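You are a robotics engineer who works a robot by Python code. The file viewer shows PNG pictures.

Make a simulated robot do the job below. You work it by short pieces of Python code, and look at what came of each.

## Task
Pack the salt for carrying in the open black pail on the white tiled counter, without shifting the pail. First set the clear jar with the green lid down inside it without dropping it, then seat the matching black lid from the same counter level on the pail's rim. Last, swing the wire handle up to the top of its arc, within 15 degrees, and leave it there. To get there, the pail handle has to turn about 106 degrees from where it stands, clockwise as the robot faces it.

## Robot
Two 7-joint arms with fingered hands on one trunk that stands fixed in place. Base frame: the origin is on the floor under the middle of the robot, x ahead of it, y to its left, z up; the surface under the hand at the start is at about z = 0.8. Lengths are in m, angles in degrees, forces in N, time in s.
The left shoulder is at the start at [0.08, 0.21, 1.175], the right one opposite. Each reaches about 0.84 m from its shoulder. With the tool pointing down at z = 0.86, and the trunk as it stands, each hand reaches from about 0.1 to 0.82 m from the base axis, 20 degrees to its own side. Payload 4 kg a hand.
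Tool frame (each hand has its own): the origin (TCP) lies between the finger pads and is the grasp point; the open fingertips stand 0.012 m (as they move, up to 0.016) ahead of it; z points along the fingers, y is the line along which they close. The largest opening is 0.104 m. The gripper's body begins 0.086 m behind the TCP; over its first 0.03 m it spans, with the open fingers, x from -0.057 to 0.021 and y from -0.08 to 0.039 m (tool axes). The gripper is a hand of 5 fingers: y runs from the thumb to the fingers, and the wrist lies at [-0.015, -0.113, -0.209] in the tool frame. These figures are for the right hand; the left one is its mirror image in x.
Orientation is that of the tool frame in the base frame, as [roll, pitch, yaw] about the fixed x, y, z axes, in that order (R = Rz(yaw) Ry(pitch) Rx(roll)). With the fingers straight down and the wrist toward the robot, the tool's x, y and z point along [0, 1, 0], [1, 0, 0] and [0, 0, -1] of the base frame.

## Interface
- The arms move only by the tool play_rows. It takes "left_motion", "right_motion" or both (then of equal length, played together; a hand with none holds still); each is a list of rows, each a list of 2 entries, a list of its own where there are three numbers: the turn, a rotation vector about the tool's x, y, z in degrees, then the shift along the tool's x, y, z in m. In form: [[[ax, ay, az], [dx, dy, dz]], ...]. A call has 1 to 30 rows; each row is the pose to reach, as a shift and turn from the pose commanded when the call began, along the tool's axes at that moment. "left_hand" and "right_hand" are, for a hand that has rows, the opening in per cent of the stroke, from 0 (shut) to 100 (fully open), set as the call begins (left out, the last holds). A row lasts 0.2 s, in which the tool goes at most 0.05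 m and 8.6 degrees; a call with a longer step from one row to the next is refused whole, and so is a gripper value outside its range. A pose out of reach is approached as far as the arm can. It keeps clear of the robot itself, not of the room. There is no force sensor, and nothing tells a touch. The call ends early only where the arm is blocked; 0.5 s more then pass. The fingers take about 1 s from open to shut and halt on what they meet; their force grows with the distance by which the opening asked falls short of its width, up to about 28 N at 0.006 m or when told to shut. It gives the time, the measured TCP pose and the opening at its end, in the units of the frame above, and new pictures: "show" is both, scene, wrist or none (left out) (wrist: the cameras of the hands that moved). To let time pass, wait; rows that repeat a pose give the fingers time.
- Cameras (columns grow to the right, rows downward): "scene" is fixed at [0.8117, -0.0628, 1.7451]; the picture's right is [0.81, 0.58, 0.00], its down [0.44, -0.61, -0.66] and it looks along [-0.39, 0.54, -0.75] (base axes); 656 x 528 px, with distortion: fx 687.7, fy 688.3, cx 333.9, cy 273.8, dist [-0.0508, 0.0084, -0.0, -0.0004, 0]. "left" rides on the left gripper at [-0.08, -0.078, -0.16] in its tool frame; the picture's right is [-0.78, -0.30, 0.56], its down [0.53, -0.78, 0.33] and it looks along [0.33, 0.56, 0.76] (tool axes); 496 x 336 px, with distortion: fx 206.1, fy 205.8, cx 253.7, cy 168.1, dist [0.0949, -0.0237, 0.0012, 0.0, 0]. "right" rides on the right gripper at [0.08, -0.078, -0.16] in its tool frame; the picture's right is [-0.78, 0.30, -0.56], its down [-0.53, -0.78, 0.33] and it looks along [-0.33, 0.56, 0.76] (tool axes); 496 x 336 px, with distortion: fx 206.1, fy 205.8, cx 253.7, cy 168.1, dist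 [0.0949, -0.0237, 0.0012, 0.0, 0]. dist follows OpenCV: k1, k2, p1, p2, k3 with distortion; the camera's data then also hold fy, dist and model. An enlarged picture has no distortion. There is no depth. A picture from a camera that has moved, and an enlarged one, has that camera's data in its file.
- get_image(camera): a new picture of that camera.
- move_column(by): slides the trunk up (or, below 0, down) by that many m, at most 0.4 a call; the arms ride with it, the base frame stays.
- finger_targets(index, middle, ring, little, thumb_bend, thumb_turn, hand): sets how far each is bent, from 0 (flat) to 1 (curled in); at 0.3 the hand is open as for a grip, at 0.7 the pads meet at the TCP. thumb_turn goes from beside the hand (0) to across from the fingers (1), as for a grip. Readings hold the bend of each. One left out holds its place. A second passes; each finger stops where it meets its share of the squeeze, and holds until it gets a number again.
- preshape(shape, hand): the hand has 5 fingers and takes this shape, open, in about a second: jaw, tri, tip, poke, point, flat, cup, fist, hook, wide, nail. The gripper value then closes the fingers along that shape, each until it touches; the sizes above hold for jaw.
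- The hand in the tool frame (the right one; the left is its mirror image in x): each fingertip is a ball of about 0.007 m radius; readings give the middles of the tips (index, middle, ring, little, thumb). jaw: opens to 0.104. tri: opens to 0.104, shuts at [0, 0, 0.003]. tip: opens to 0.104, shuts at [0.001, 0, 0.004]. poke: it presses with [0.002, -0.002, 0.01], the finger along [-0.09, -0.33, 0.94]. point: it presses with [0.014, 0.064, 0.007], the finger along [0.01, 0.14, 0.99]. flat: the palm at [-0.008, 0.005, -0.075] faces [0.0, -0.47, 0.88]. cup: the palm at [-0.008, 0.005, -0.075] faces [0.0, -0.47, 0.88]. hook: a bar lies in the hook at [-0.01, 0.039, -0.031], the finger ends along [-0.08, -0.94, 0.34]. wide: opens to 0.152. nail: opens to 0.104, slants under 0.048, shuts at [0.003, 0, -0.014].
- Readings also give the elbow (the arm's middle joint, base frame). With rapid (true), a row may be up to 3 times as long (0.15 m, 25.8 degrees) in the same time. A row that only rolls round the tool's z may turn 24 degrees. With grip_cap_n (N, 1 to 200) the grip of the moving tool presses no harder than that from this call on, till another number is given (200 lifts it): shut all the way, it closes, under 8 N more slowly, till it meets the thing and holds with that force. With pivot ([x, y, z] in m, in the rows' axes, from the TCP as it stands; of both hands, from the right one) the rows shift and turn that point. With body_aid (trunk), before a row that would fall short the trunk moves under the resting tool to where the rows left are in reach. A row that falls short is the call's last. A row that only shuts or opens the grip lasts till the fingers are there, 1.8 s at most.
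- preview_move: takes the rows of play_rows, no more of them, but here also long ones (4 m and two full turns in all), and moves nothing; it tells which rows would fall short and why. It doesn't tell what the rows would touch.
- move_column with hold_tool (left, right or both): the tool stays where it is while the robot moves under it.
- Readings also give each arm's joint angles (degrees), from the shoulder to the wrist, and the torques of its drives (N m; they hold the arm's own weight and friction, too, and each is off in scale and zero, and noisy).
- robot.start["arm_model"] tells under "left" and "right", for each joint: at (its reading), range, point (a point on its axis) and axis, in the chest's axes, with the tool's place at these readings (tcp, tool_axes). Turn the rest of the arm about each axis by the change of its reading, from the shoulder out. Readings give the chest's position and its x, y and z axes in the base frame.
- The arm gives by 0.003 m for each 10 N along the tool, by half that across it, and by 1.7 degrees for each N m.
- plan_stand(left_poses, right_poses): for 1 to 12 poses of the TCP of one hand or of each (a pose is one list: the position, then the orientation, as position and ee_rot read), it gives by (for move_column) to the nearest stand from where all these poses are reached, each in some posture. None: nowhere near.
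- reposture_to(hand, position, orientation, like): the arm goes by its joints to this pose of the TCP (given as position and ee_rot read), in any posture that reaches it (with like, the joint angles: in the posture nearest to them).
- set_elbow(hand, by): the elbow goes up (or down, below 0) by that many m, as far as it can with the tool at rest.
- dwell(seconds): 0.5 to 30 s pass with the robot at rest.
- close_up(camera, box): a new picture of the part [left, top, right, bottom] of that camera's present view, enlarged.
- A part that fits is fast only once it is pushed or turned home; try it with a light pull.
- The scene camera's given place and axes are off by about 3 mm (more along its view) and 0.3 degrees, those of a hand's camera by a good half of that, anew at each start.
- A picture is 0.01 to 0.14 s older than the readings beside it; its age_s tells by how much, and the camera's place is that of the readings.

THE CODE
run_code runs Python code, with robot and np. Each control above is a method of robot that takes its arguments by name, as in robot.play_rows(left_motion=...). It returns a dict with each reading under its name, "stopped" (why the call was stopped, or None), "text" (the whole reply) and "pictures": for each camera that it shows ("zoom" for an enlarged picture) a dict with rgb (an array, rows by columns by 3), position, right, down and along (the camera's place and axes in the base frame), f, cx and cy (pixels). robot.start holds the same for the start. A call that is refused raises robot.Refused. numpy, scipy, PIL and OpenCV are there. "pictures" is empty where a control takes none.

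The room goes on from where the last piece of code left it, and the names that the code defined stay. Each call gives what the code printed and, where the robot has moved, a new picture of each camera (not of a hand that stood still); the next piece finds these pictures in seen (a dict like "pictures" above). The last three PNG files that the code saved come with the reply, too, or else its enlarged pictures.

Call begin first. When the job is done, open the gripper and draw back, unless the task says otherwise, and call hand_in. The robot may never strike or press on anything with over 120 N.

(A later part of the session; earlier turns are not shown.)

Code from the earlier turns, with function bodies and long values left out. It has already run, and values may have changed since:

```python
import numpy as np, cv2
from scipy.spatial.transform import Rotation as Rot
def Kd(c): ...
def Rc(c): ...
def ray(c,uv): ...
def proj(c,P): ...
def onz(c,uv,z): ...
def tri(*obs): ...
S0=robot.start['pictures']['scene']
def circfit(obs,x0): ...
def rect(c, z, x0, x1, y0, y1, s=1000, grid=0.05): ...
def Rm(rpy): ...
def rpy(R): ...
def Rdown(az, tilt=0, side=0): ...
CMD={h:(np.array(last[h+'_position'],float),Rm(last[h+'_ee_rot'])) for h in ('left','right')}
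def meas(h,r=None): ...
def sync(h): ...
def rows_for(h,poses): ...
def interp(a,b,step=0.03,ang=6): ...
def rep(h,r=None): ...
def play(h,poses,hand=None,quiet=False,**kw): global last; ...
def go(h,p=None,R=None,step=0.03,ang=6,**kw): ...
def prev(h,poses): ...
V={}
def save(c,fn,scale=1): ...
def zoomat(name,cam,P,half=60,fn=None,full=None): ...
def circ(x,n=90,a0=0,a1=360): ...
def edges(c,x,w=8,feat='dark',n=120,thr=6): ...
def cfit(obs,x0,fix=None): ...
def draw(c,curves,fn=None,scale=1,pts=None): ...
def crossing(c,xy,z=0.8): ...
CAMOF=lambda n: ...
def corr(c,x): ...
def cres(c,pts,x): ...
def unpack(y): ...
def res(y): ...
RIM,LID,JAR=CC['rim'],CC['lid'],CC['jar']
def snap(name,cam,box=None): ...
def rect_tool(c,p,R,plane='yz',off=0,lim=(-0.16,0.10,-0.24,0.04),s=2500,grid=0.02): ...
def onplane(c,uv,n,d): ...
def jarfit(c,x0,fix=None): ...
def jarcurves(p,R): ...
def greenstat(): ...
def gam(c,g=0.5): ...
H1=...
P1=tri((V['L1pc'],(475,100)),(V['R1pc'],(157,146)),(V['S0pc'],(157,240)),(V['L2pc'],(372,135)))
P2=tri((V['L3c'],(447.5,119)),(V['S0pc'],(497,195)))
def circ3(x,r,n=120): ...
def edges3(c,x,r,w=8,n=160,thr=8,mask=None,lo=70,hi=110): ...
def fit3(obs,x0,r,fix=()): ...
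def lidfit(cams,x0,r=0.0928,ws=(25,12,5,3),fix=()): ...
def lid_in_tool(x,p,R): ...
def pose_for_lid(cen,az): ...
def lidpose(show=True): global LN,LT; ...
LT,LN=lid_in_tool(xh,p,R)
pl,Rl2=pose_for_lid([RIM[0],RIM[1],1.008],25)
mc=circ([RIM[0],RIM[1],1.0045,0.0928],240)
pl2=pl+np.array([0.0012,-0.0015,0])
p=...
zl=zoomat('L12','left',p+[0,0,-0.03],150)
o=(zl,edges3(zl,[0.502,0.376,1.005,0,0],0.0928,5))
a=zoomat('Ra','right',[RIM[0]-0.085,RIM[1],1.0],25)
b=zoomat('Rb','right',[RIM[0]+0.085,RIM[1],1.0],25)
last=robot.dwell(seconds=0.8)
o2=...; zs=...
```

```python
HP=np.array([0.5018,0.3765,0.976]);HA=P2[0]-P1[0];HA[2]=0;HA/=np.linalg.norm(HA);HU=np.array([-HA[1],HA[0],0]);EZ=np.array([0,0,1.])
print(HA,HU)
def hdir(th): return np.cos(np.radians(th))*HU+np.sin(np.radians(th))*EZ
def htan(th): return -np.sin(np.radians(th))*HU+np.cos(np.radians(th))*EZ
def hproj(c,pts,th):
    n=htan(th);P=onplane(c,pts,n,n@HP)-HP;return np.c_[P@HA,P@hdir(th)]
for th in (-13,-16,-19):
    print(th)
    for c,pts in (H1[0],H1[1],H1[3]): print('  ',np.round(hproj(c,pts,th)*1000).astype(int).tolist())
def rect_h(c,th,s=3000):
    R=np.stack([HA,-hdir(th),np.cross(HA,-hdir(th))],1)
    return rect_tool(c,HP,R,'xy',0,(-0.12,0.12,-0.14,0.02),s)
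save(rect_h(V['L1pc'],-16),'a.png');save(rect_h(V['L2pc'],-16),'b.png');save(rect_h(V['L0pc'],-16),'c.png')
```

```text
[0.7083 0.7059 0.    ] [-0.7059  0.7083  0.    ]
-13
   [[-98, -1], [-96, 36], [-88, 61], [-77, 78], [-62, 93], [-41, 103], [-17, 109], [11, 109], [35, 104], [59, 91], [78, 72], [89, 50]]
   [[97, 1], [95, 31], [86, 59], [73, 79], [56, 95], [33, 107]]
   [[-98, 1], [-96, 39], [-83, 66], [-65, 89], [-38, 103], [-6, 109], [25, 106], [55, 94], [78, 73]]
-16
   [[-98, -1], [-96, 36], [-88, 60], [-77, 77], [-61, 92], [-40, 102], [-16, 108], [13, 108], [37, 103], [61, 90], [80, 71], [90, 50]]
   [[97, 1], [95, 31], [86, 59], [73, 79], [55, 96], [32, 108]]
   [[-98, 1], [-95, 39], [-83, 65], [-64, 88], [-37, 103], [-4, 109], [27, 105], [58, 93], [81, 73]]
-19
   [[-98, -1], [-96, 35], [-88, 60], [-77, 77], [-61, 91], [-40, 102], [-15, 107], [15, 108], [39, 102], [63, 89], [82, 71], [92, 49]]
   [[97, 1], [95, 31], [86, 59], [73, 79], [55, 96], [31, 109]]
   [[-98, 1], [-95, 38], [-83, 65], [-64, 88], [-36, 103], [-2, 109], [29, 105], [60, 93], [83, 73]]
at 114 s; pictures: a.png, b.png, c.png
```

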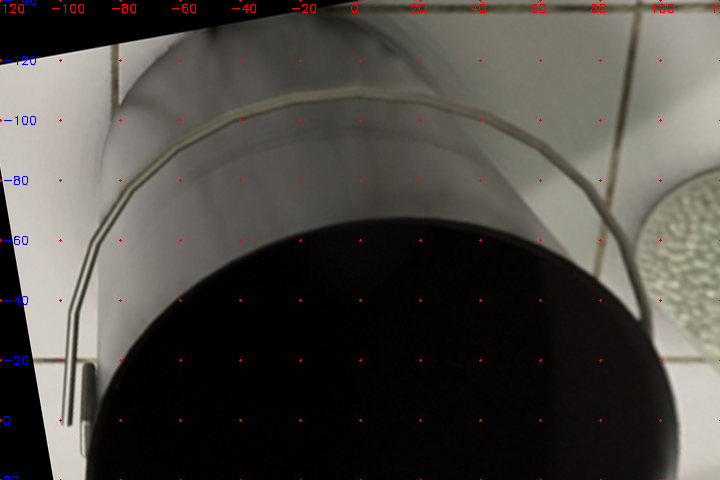

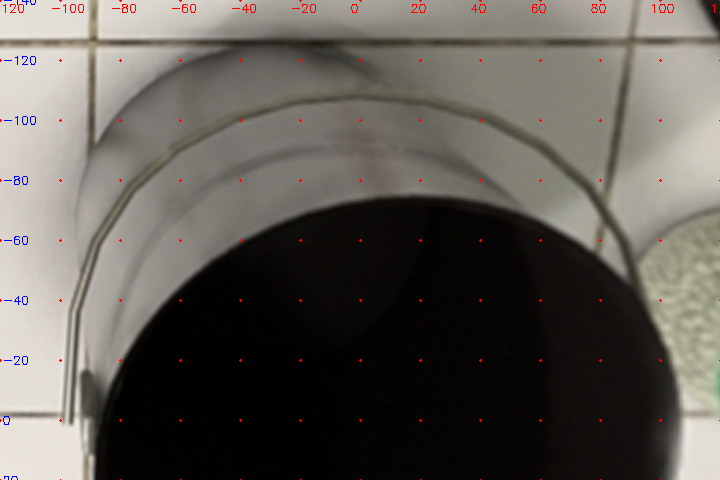

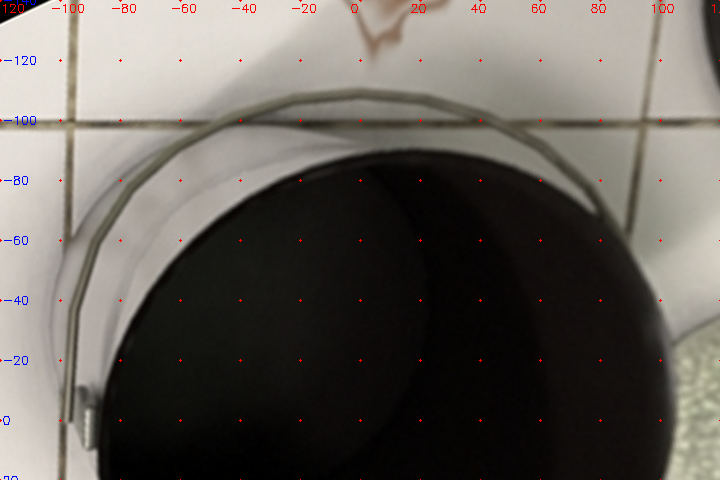

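```python
go('left',[0.44,0.46,1.10],Rdown(25),step=0.02)
last=robot.preshape(shape='point',hand='left');last=robot.dwell(seconds=0.7);print('point',last['left_fingertips'],last['left_bend'])
go('left',[0.44,0.46,1.10],Rdown(-5),step=0.02)
p,R=meas('left');z=zoomat('Rh','right',p+R@[0,0,-0.05],90);save(rect_tool(z,p,R,off=-0.005),'a.png')
last=robot.preshape(shape='poke',hand='left');last=robot.dwell(seconds=0.7);print('poke',last['left_fingertips'],last['left_bend'])
p,R=meas('left');z=zoomat('Rh','right',p+R@[0,0,-0.05],90);save(rect_tool(z,p,R,off=-0.005),'b.png')
```

```text
left t=115.9 p [0.4371 0.461  1.099 ] rot [179.9, 0.0, 115.0] err mm [-2.9  1.  -1. ] deg [-0.1 -0.   0. ] open 0.0548 stopped None
   q [80.0, 73.5, -49.8, 103.2, 57.1, -100.1, 27.8] tau [-0.67, 12.99, 4.21, 0.65, -0.37, 0.64, 0.07] elbow [0.1146, 0.4918, 1.1093]
point [[-0.013, 0.0631, -0.0001], [0.0098, -0.0068, -0.0563], [0.0246, -0.0093, -0.0625], [0.0368, -0.0105, -0.0668], [-0.0175, 0.031, -0.0267]] [0.29, 1.0, 1.0, 1.0, 0.98, 0.87]
left t=119.6 p [0.4397 0.46   1.1002] rot [-179.9, -0.1, 84.8] err mm [-0.3  0.   0.2] deg [0.1 0.1 0.2] open 0.0956 stopped None
   q [81.1, 72.5, -45.8, 93.8, 74.0, -96.3, -5.9] tau [-0.43, 13.37, 4.36, 1.35, 0.18, 0.76, 0.11] elbow [0.1092, 0.4918, 1.1007]
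poke [[-0.0022, 0.0002, 0.0035], [0.0092, -0.005, -0.0471], [0.0249, -0.007, -0.0549], [0.0364, -0.0091, -0.0623], [-0.0065, -0.0033, -0.0411]] [0.71, 0.93, 0.95, 0.96, 1.0, 1.0]
at 122 s; pictures: scene, left, a.png, b.png
```

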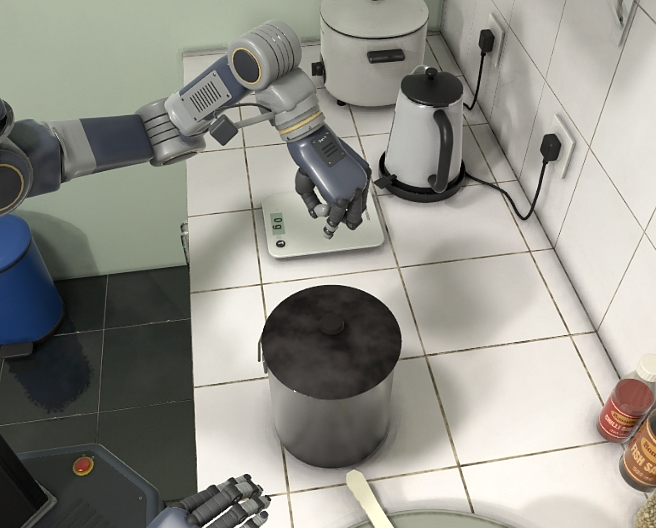

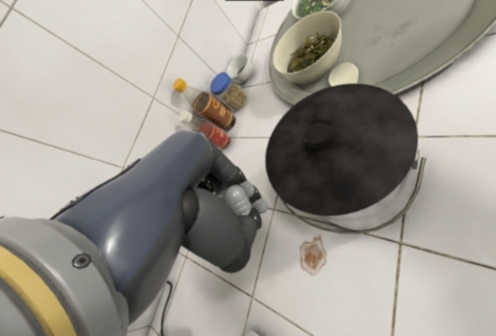

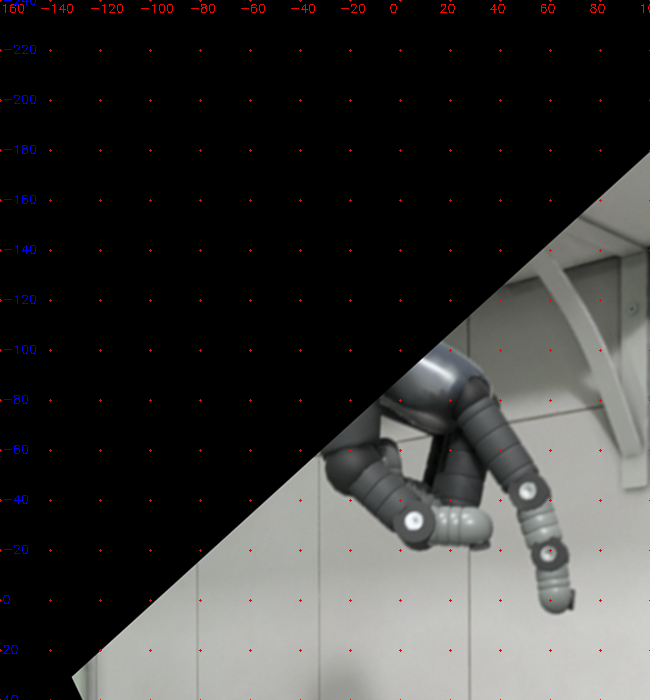

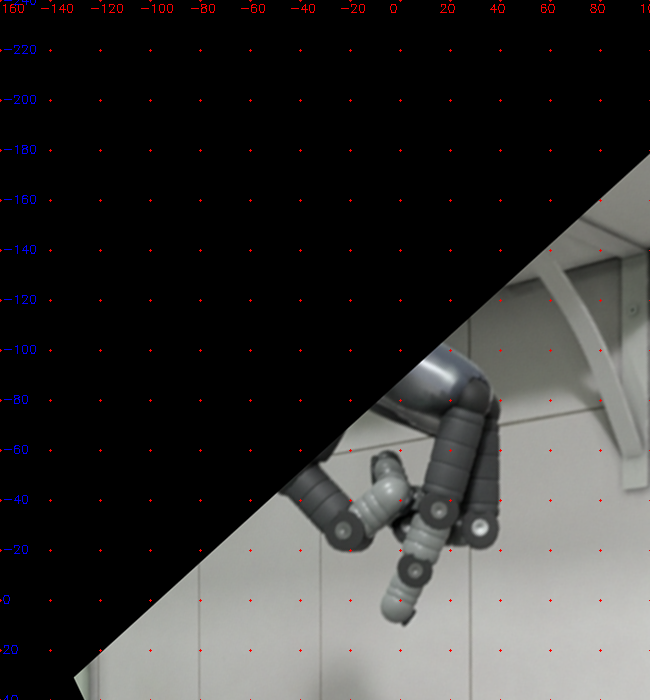

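```python
TIP=np.array([-0.0022,0.0002,0.0035])
def Rphi(phi,tilt=15): return Rot.from_rotvec(-HA*np.radians(90-phi)).as_matrix()@Rdown(np.degrees(np.arctan2(HA[1],HA[0])),tilt)
def rr(th): return np.interp(th,[-16,0,10,30,50,90],[0.1075,0.1095,0.1105,0.1105,0.107,0.106])
def phi_of(th): return np.interp(th,[-16,0,90],[0,3,80])
def arc(th,dr=0,back=0.00875):
    R=Rphi(phi_of(th));b=HP+(rr(th)+dr)*hdir(th)-back*htan(th);return b-R@TIP,R
pre=(arc(-16)[0]+0.04*HU-[0,0,0.008],Rphi(0))
mid=(pre[0]+0.03*HU+[0,0,0.12],Rphi(25))
print(pre[0],rpy(pre[1]),mid[0])
way=[(np.array([0.39,0.50,1.10]),CMD['left'][1]),mid,pre,arc(-16)]+[arc(t) for t in (0,15,30,45,60,75,90)]
r=prev('left',way)
```

```text
solution.py:74: UserWarning: Gimbal lock detected. Setting third angle to zero since it is not possible to uniquely determine all angles.
[0.3992 0.4779 0.9278] [30.0989 90.      0.    ] [0.378  0.4992 1.0478]
every row is in reach
left fingertips at the last pose, as now bent (base frame): [[0.493, 0.383, 1.082], [0.468, 0.384, 1.127], [0.453, 0.393, 1.131], [0.441, 0.399, 1.135], [0.481, 0.375, 1.124]]
at 122 s; pictures: scene
```

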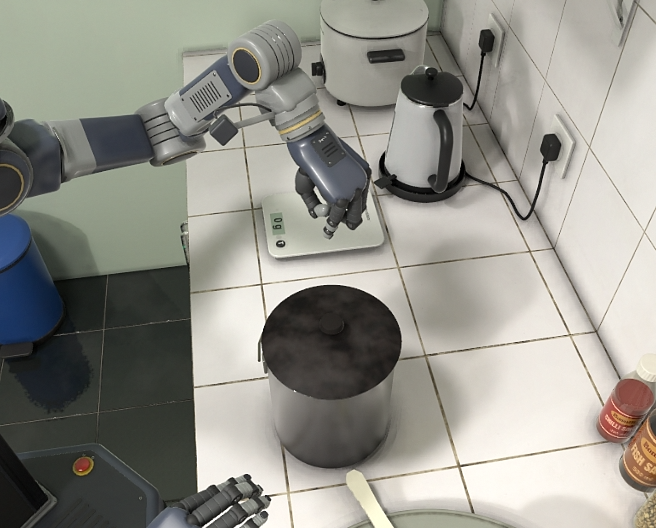

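```python
tg=([0.43,0.11,1.0],Rdown(66,42))
r=prev('right',interp(CMD['right'],tg))
if 'every row' in r['text']: go('right',*tg,step=0.02)
go('left',*way[0],step=0.02)
go('left',*mid,step=0.02,ang=5)
```

```text
every row is in reach
right fingertips at the last pose, as now bent (base frame): [[0.444, 0.153, 1.038], [0.46, 0.148, 1.038], [0.474, 0.138, 1.041], [0.482, 0.119, 1.054], [0.414, 0.071, 0.96]]
right t=123.9 p [0.4315 0.1099 1.0009] rot [137.8, 0.1, 155.8] err mm [ 1.5 -0.1  0.9] deg [-0.2  -0.21  0.08] open 0.1035 stopped None
   q [-79.1, 29.1, 72.8, 108.9, 41.4, -77.9, -61.6] tau [-1.54, 6.11, -1.36, 5.31, 0.8, 0.79, 0.13] elbow [0.087, -0.0697, 0.9378]
left t=125.1 p [0.388  0.4982 1.0996] rot [-180.0, 0.1, 84.9] err mm [-2.  -1.8 -0.4] deg [ 0.  -0.1  0.1] open 0.0 stopped None
   q [89.3, 71.2, -43.3, 93.2, 77.9, -99.3, -13.8] tau [-0.85, 13.41, 3.99, 1.08, 0.25, 0.76, 0.11] elbow [0.0687, 0.489, 1.0928]
left t=129.2 p [0.3767 0.4982 1.047 ] rot [164.2, 64.9, 134.1] err mm [-1.3 -1.  -0.8] deg [-0.07  0.01  0.35] open 0.0 stopped None
   q [89.8, 17.1, -14.2, 110.3, 67.0, -78.8, 22.6] tau [-0.41, 8.2, 0.64, 4.45, 0.91, 0.76, 0.04] elbow [0.0731, 0.2792, 0.9103]
at 129 s; pictures: scene, right, left
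```

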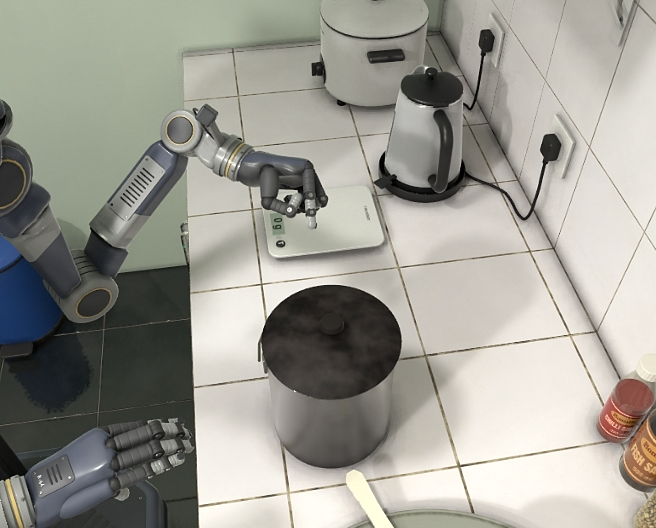

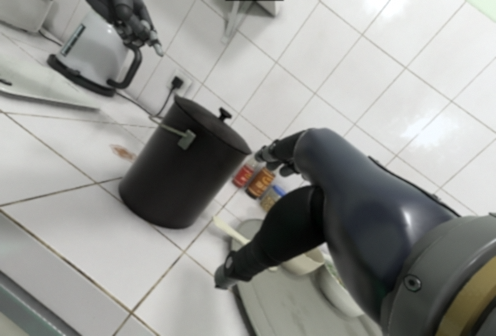

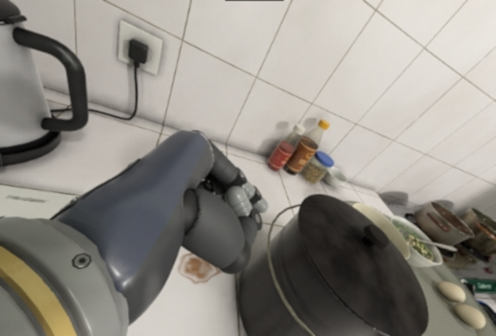

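```python
HS=np.array([(-97.5,0),(-96,36),(-88,60),(-77,77),(-61,91),(-41,101),(-21,106.5),(0,108.5),(21,106.5),(41,101),(61,91),(77,77),(88,60),(96,36),(97.5,0)])/1000
def hcurve(th,n=6):
    t=np.linspace(0,len(HS)-1,n*(len(HS)-1)+1);a=np.interp(t,range(len(HS)),HS[:,0]);r=np.interp(t,range(len(HS)),HS[:,1])
    return HP+a[:,None]*HA+r[:,None]*hdir(th)
def tipnow():
    p,R=meas('left');b=p+R@np.array(last['left_fingertips'][0]);d=b-HP
    print('tip',b,'a %.4f r %.4f ang %.1f'%(d@HA,np.hypot(d@HU,d[2]),np.degrees(np.arctan2(d[2],d@HU))),last['left_fingertips'][0]);return b
def look(th,hr=50,hs=90):
    b=tipnow()
    zr=zoomat('Rz','right',(b+HP+0.09*hdir(th))/2,hr);draw(gam(zr,0.7),[hcurve(th,2),b[None]],'a.png',1.5)
    zl=zoomat('Lz','left',b,70);draw(gam(zl,0.7),[hcurve(th,2),b[None]],'b.png',1.5)
    zs=zoomat('Sz','scene',[0.49,0.385,1.02],hs+20);draw(gam(zs,0.7),[hcurve(th,2),circ([0.5023,0.3777,1.005,0.0928])],'c.png',1)
go('left',*pre,step=0.012,ang=4)
last=robot.dwell(seconds=0.5)
look(-16)
```

```text
left t=132.0 p [0.3983 0.4791 0.9264] rot [129.3, 89.9, 99.0] err mm [-0.9  1.2 -1.4] deg [0.2  0.06 0.08] open 0.0 stopped None
   q [85.9, 1.0, -12.1, 86.8, 91.2, -67.2, -2.5] tau [-0.12, 6.07, 0.11, 6.39, 1.24, -0.16, 0.02] elbow [0.0758, 0.1954, 0.9046]
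tip [0.4015 0.4775 0.9298] a 0.0002 r 0.1497 ang -18.0 [-0.0031, 0.0001, 0.0037]
at 133 s; pictures: scene, left, a.png, b.png, c.png
```

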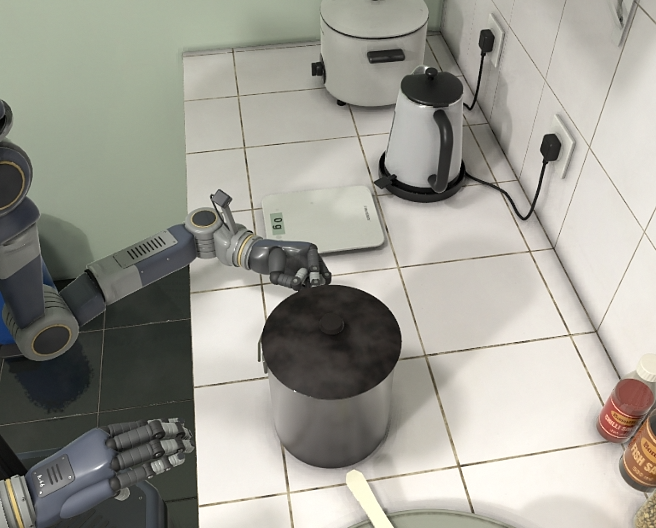

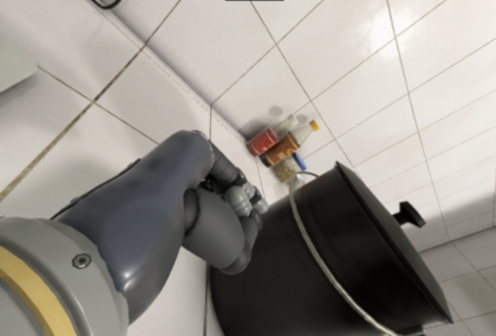

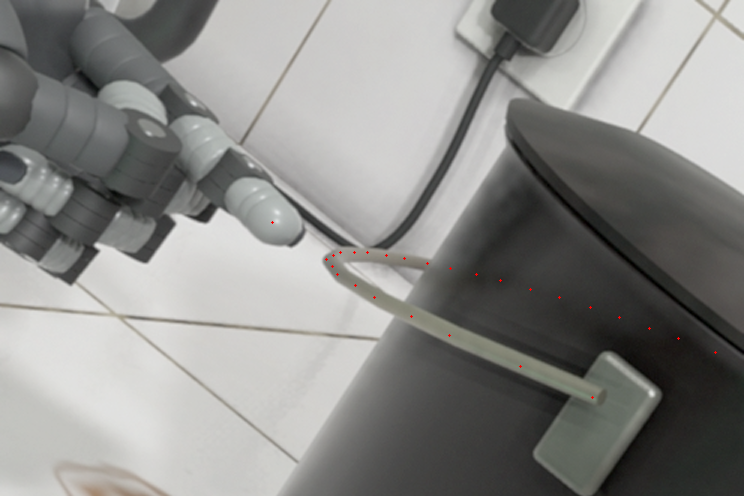

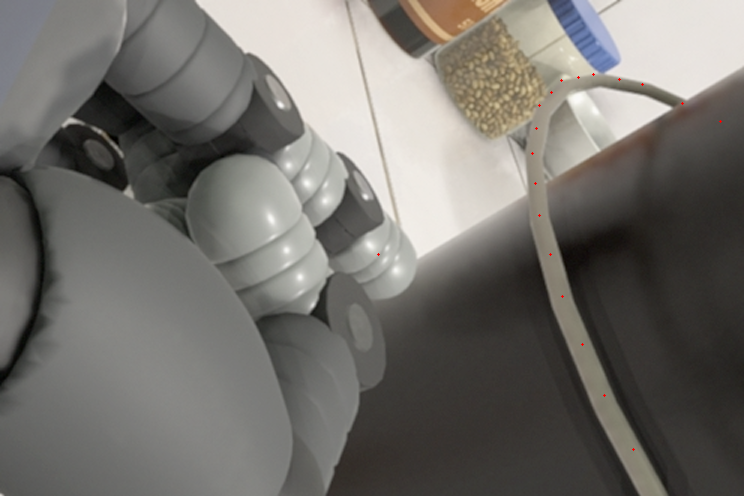

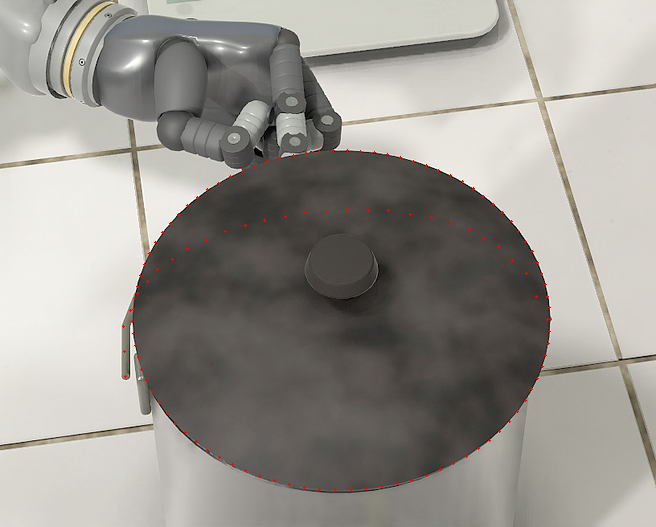

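```python
p_,R_=arc(-16);go('left',p_-[0,0,0.007],R_,step=0.005)
b=tipnow();zr=zoomat('Rz0','right',b,40);draw(gam(zr,0.7),[hcurve(-16,2),b[None]],'d.png',1.5)
play('left',[arc(t) for t in np.arange(-18,0.1,1.5)])
last=robot.dwell(seconds=0.5)
look(0)
```

```text
left t=134.8 p [0.4271 0.4504 0.9278] rot [160.3, 89.8, 130.0] err mm [-0.3  0.8 -1. ] deg [0.2  0.19 0.07] open 0.0 stopped None
   q [82.2, -2.4, -15.1, 90.2, 90.6, -60.5, -2.5] tau [-0.21, 4.5, -0.12, 6.42, 1.27, -0.14, -0.03] elbow [0.0694, 0.1789, 0.9062]
tip [0.4304 0.4486 0.9309] a 0.0003 r 0.1111 ang -24.0 [-0.0031, 0.0001, 0.0037]
left t=137.7 p [0.4199 0.4567 0.9647] rot [157.9, 86.9, 127.7] err mm [-1.4  1.  -0.5] deg [ 0.09 -0.03  0.39] open 0.0 stopped None
   q [82.2, -0.8, -13.7, 97.4, 84.5, -62.2, 5.6] tau [-0.52, 5.61, 0.21, 6.4, 1.33, 0.11, -0.08] elbow [0.0734, 0.1886, 0.9047]
tip [0.4232 0.4556 0.966 ] a 0.0001 r 0.1120 ang -5.1 [-0.0015, 0.0007, 0.0033]
at 138 s; pictures: scene, left, a.png, b.png, c.png
```

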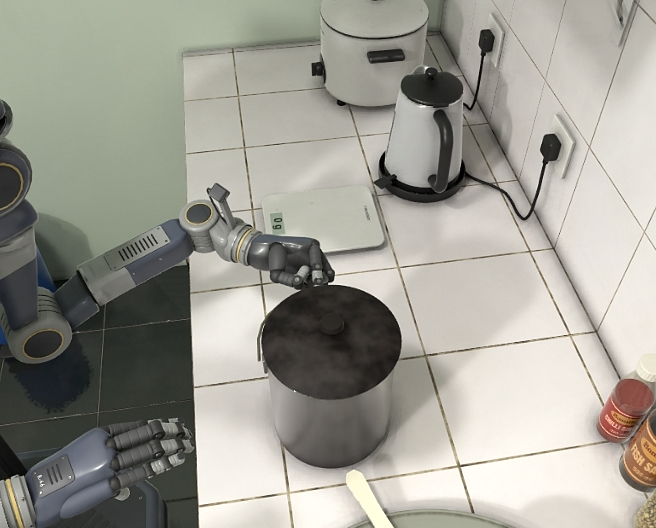

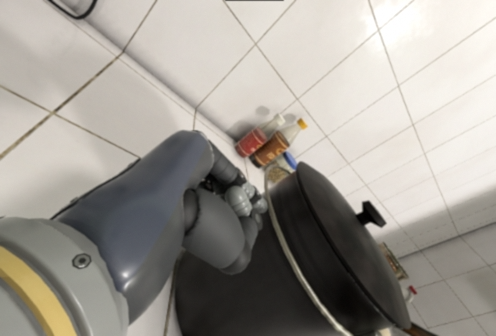

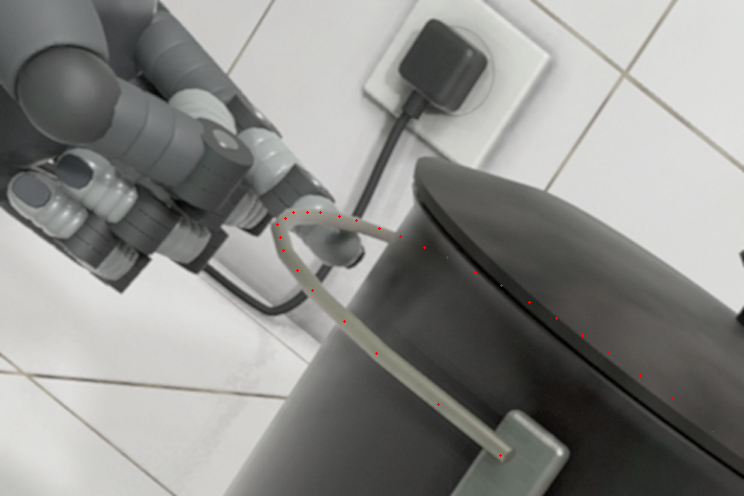

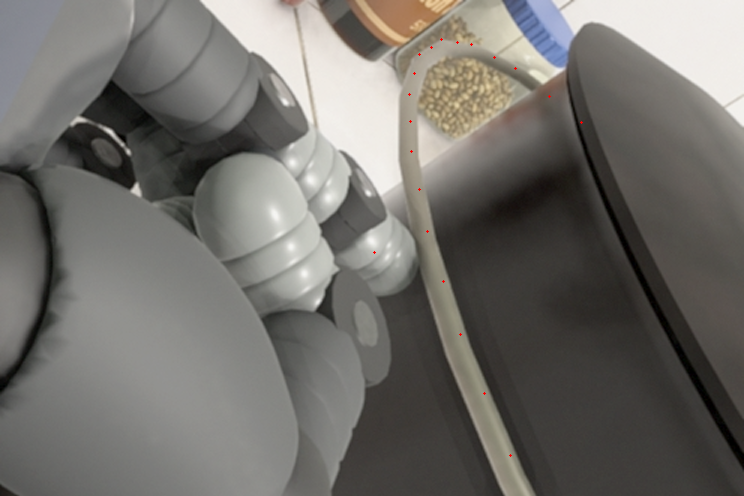

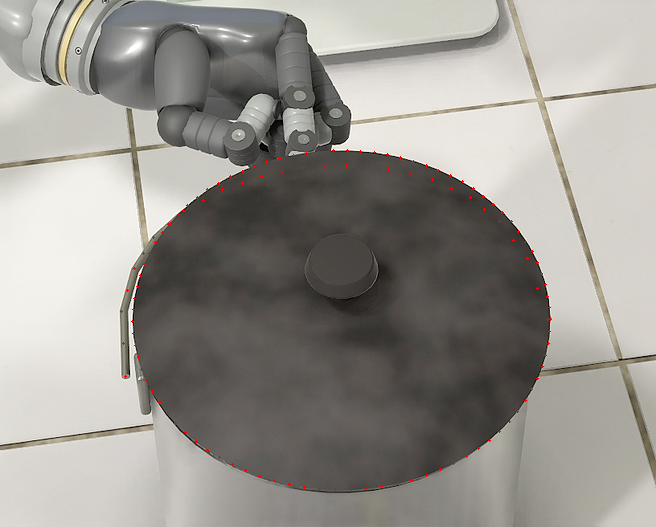

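```python
play('left',[arc(t,-0.0018) for t in np.arange(1.5,18.1,1.5)])
last=robot.dwell(seconds=0.5)
look(18)
```

```text
left t=141.1 p [0.4215 0.4525 1.0005] rot [164.7, 71.7, 134.7] err mm [-1.9 -1.1  0.3] deg [-0.11 -0.11  0.03] open 0.0 stopped None
   q [80.6, 3.9, -14.3, 109.5, 66.2, -65.9, 17.1] tau [-0.07, 5.32, 0.17, 5.65, 1.24, 0.71, 0.0] elbow [0.0742, 0.2128, 0.9038]
tip [0.4286 0.4549 1.0003] a 0.0035 r 0.1100 ang 12.8 [-0.0016, 0.0038, 0.0043]
at 142 s; pictures: scene, left, a.png, b.png, c.png
```

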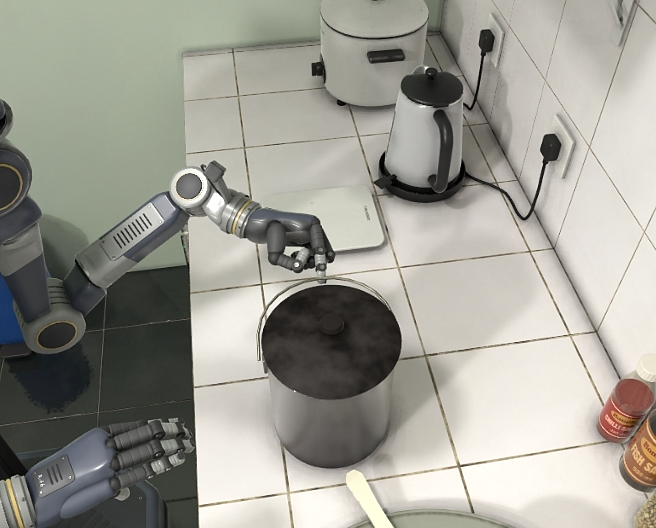

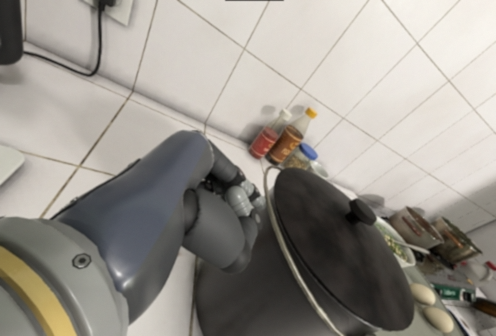

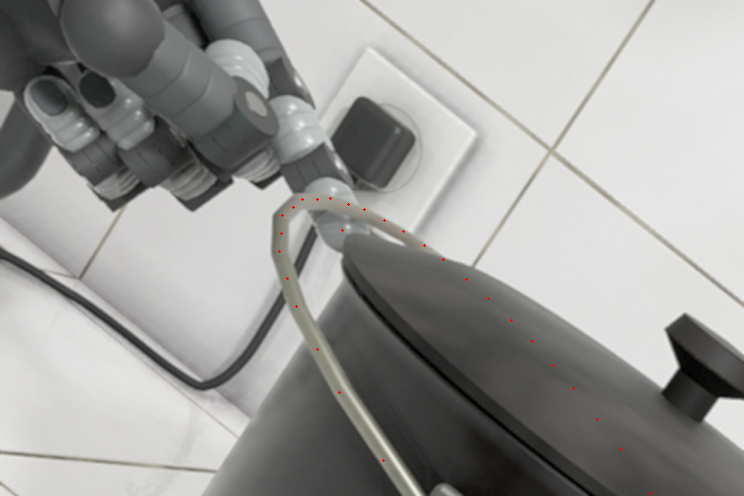

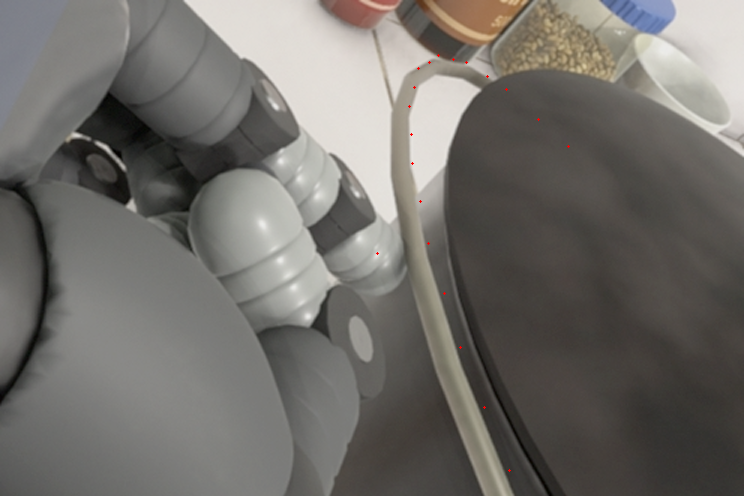

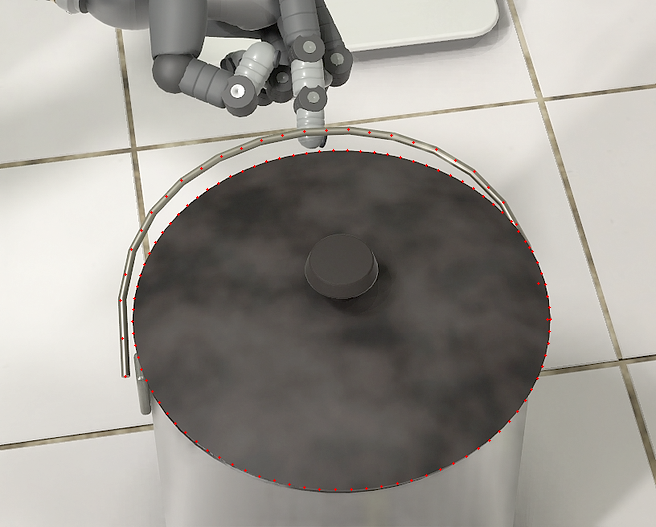

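```python
play('left',[arc(t,-0.001) for t in np.arange(19.5,33.1,1.5)]+[arc(t,-0.001) for t in np.arange(35,55.1,2)])
last=robot.dwell(seconds=0.5)
look(55,60)
```

```text
left t=146.3 p [0.4483 0.4269 1.059 ] rot [164.7, 39.9, 134.7] err mm [-2.1  0.4  0.2] deg [-0.17  0.    0.16] open 0.0 stopped None
   q [72.8, 25.2, -27.5, 123.6, 31.2, -83.1, 39.3] tau [-0.18, 7.52, 1.27, 3.56, 0.39, 1.33, -0.01] elbow [0.1052, 0.3218, 0.9275]
tip [0.4515 0.4261 1.0587] a -0.0006 r 0.1088 ang 49.5 [-0.0022, 0.001, 0.0022]
at 147 s; pictures: scene, left, a.png, b.png, c.png
```

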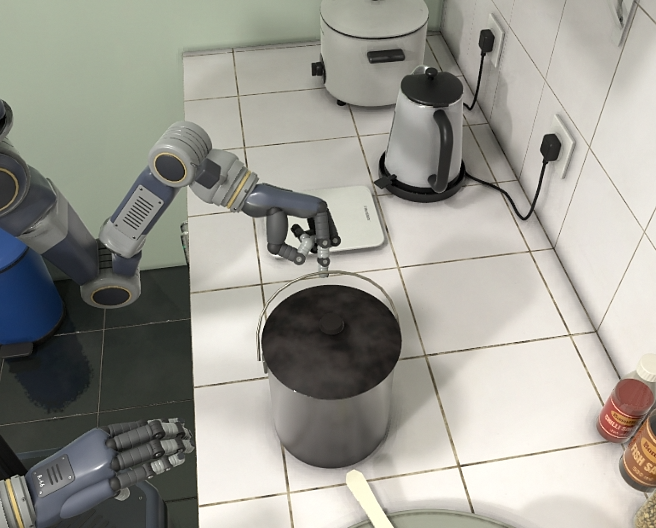

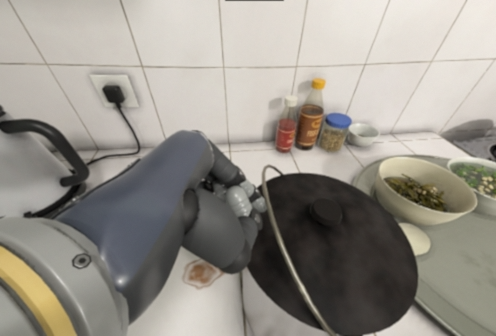

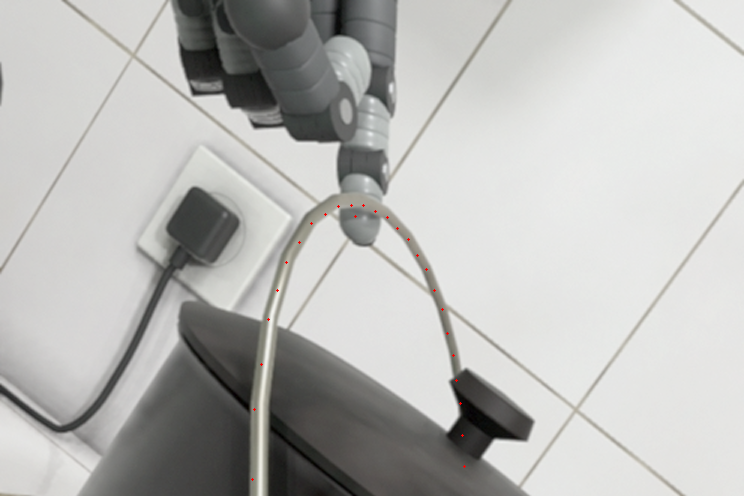

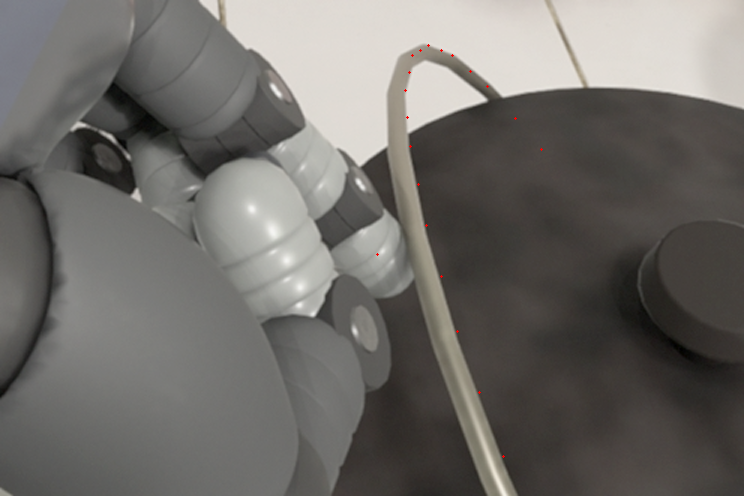

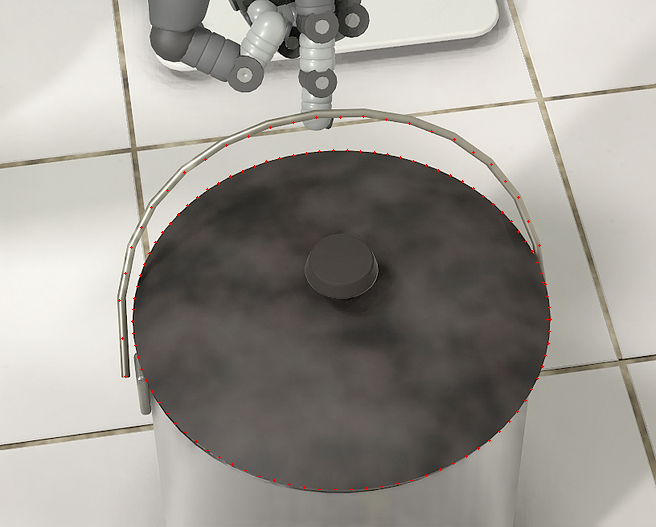

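```python
path=[arc(t,-0.0015) for t in np.arange(57,90.6,1.5)]
r=prev('left',path)
if 'every row' in r['text']:
    play('left',path)
    last=robot.dwell(seconds=0.8)
    look(90,70)
```

```text
every row is in reach
left fingertips at the last pose, as now bent (base frame): [[0.494, 0.383, 1.081], [0.468, 0.384, 1.125], [0.452, 0.393, 1.129], [0.441, 0.399, 1.133], [0.481, 0.375, 1.122]]
left t=151.7 p [0.4905 0.3831 1.0825] rot [165.1, 10.1, 135.1] err mm [-2.4 -0.8 -0.9] deg [ 0.07 -0.05 -0.22] open 0.0 stopped None
   q [54.3, 51.5, -42.2, 117.0, 10.5, -107.5, 48.4] tau [-0.28, 11.09, 2.43, 2.11, -0.5, 0.84, 0.07] elbow [0.2013, 0.3991, 1.0077]
tip [0.4931 0.3825 1.0813] a -0.0019 r 0.1058 ang 84.4 [-0.0022, 0.001, 0.0022]
at 153 s; pictures: scene, left, a.png, b.png, c.png
```

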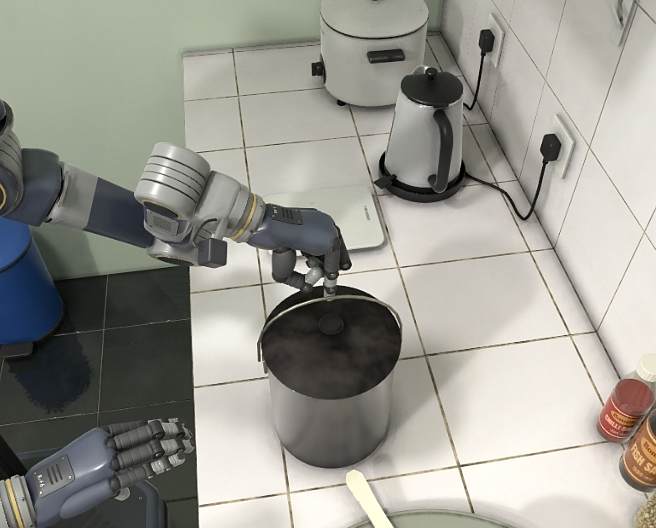

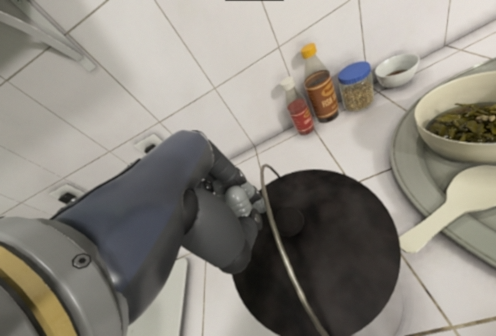

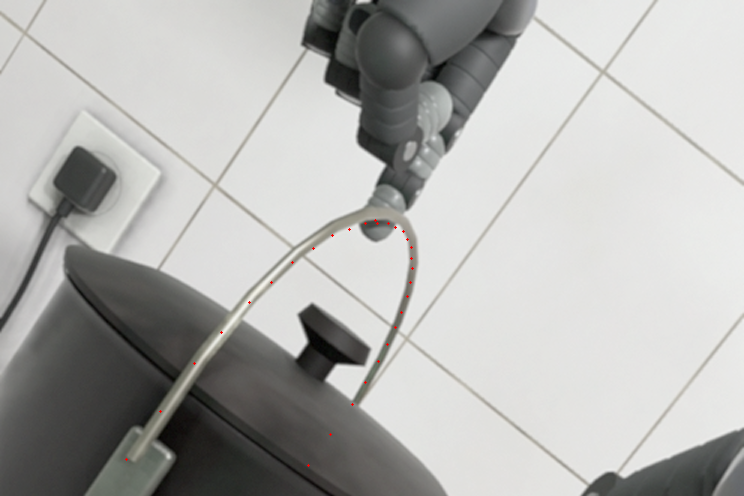

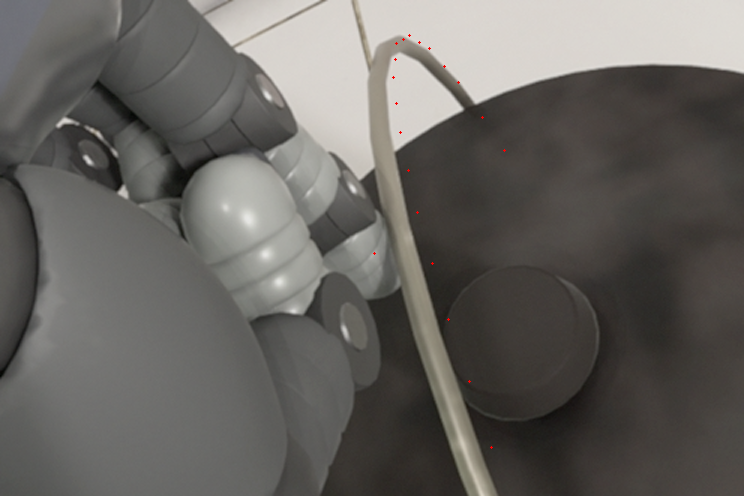

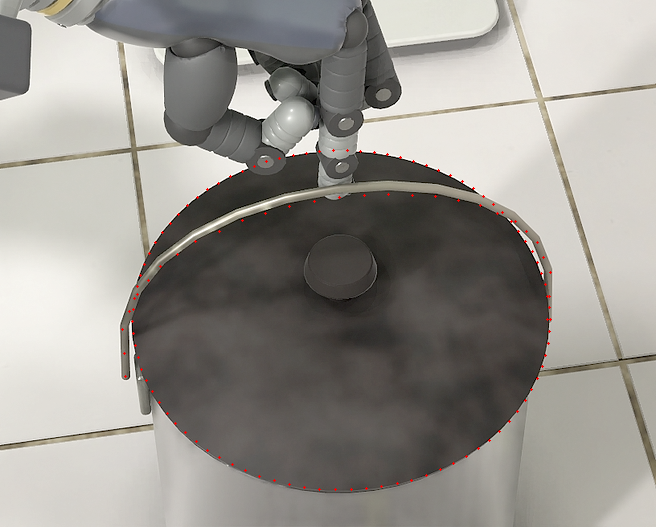

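```python
play('left',[arc(91,-0.0015),arc(92,-0.0015)])
last=robot.dwell(seconds=0.6)
go('left',CMD['left'][0]+0.02*HU+[0,0,0.004],step=0.004)
last=robot.dwell(seconds=3)
look(90,70)
```

```text
left t=153.4 p [0.4948 0.3818 1.0835] rot [165.1, 10.2, 135.1] err mm [-0.7  0.5 -0.1] deg [ 0.07 -0.14 -0.24] open 0.0 stopped None
   q [53.6, 51.8, -42.3, 116.5, 10.2, -107.5, 48.8] tau [-0.31, 10.84, 2.63, 2.51, -0.56, 0.77, 0.04] elbow [0.2041, 0.3961, 1.0084]
left t=155.4 p [0.4798 0.3961 1.0873] rot [165.1, 10.2, 135.1] err mm [-1.6  0.7 -0.3] deg [ 0.07 -0.14 -0.24] open 0.0 stopped None
   q [56.5, 51.3, -40.4, 118.2, 12.3, -107.9, 46.1] tau [-0.39, 10.58, 2.7, 2.0, -0.47, 0.96, 0.01] elbow [0.1913, 0.4023, 1.0039]
tip [0.4829 0.3952 1.0858] a -0.0001 r 0.1129 ang 76.4 [-0.0022, 0.001, 0.0022]
at 158 s; pictures: scene, left, a.png, b.png, c.png
```

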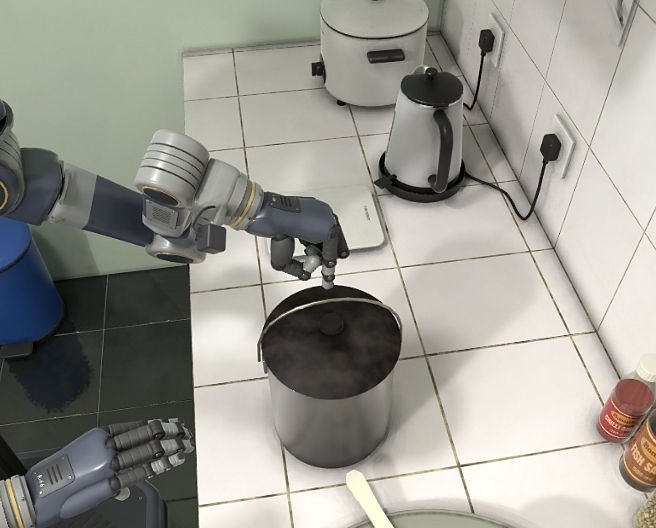

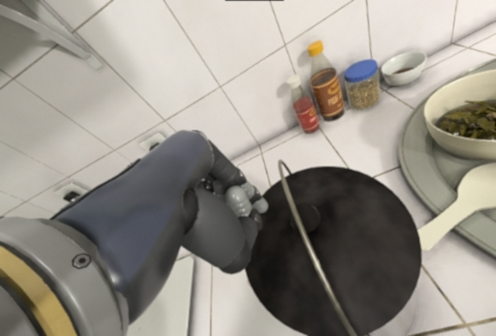

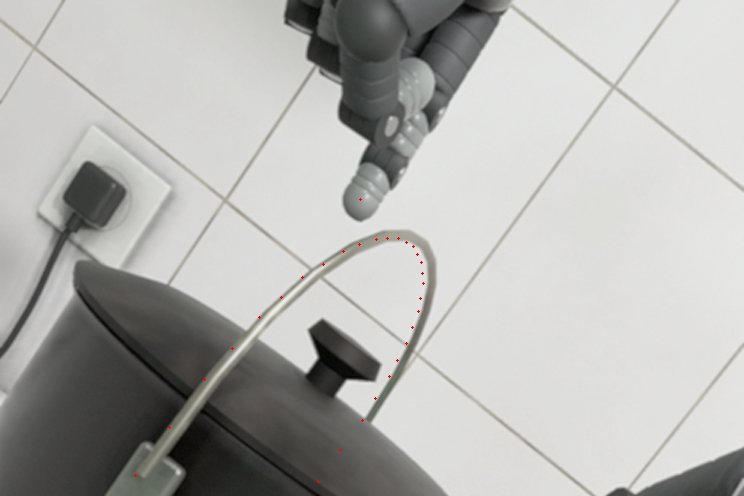

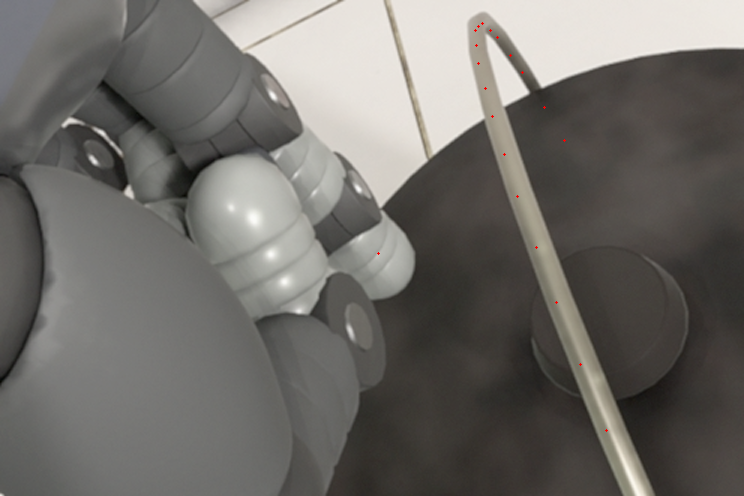

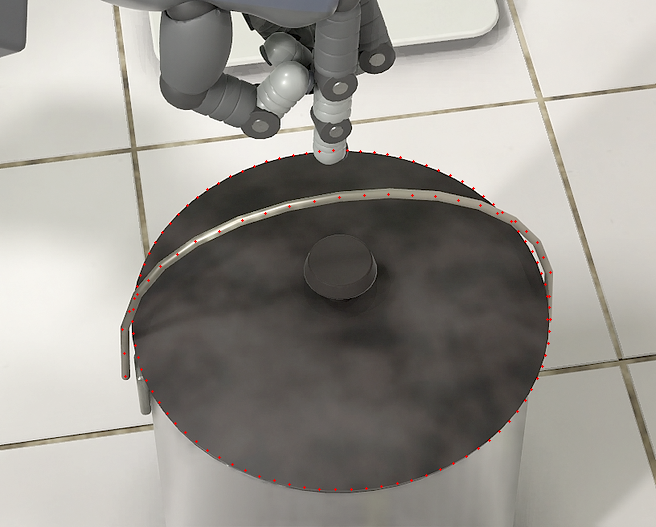

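```python
go('left',CMD['left'][0]+0.09*HU+[0,0,0.04],step=0.015)
go('left',[0.36,0.52,1.17],Rdown(20,10),step=0.02)
last=robot.preshape(shape='jaw',hand='left')
play('left',[CMD['left']]*5,hand=100)
go('right',[0.42,0.05,1.06],step=0.02)
last=robot.dwell(seconds=8)
zs=zoomat('Sf','scene',[0.5,0.378,0.96],130)
o2=(zs,edges3(zs,[0.502,0.376,1.005,0,0],0.0928,5,hi=170));print('lid',len(o2[1]),fit3([o2],[0.502,0.376,1.005,0,0],0.0928,fix=(2,3,4)))
draw(gam(zs,0.7),[hcurve(90,2)],'a.png',1.3)
zr=zoomat('Rf','right',[0.5,0.376,1.0],70);draw(gam(zr,0.7),[hcurve(90,2)],'b.png',1.8)
f=snap('Sff','scene')
save(np.hstack([((f['rgb'].astype(int)+S0['rgb'])//2).astype(np.uint8),np.clip(np.abs(f['rgb'].astype(int)-S0['rgb'])*3,0,255).astype(np.uint8)]),'c.png')
```

```text
left t=160.2 p [0.4163 0.4596 1.1279] rot [165.1, 10.3, 134.9] err mm [-1.5  0.4  0.3] deg [ 0.1  -0.29 -0.08] open 0.0 stopped None
   q [67.8, 55.5, -28.8, 120.3, 26.3, -111.9, 35.1] tau [-0.41, 11.57, 1.86, 1.04, -0.4, 0.93, 0.05] elbow [0.1605, 0.4337, 1.022]
left t=161.7 p [0.3582 0.5202 1.1701] rot [169.8, -0.1, 109.9] err mm [-1.8  0.2  0.1] deg [-0.2   0.08  0.12] open 0.0 stopped None
   q [86.7, 69.5, -25.7, 104.1, 61.8, -107.8, 5.5] tau [0.06, 12.32, 2.74, 0.91, -0.07, 1.09, 0.02] elbow [0.0852, 0.485, 1.0858]
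left t=163.8 p [0.3584 0.5201 1.17  ] rot [169.6, -0.1, 110.0] err mm [-1.6  0.1  0. ] deg [-0.4   0.1   0.02] open 0.1 stopped None
   q [86.6, 69.4, -25.7, 104.2, 61.7, -107.8, 5.6] tau [-0.26, 12.55, 3.07, 1.03, 0.0, 1.02, 0.05] elbow [0.0866, 0.485, 1.082]
right t=165.3 p [0.4207 0.0504 1.0607] rot [137.8, 0.1, 155.8] err mm [0.7 0.4 0.7] deg [-0.2  -0.21  0.08] open 0.1035 stopped None
   q [-65.4, 34.7, 68.2, 118.5, 41.2, -96.6, -55.3] tau [-0.96, 7.55, -2.24, 4.3, 0.76, 0.79, 0.22] elbow [0.1316, -0.0527, 0.9524]
lid 64 (array([0.502 , 0.3772, 1.005 , 0.    , 0.    ]), 0.068)
at 173 s; pictures: scene, right, left, a.png, b.png, c.png
```

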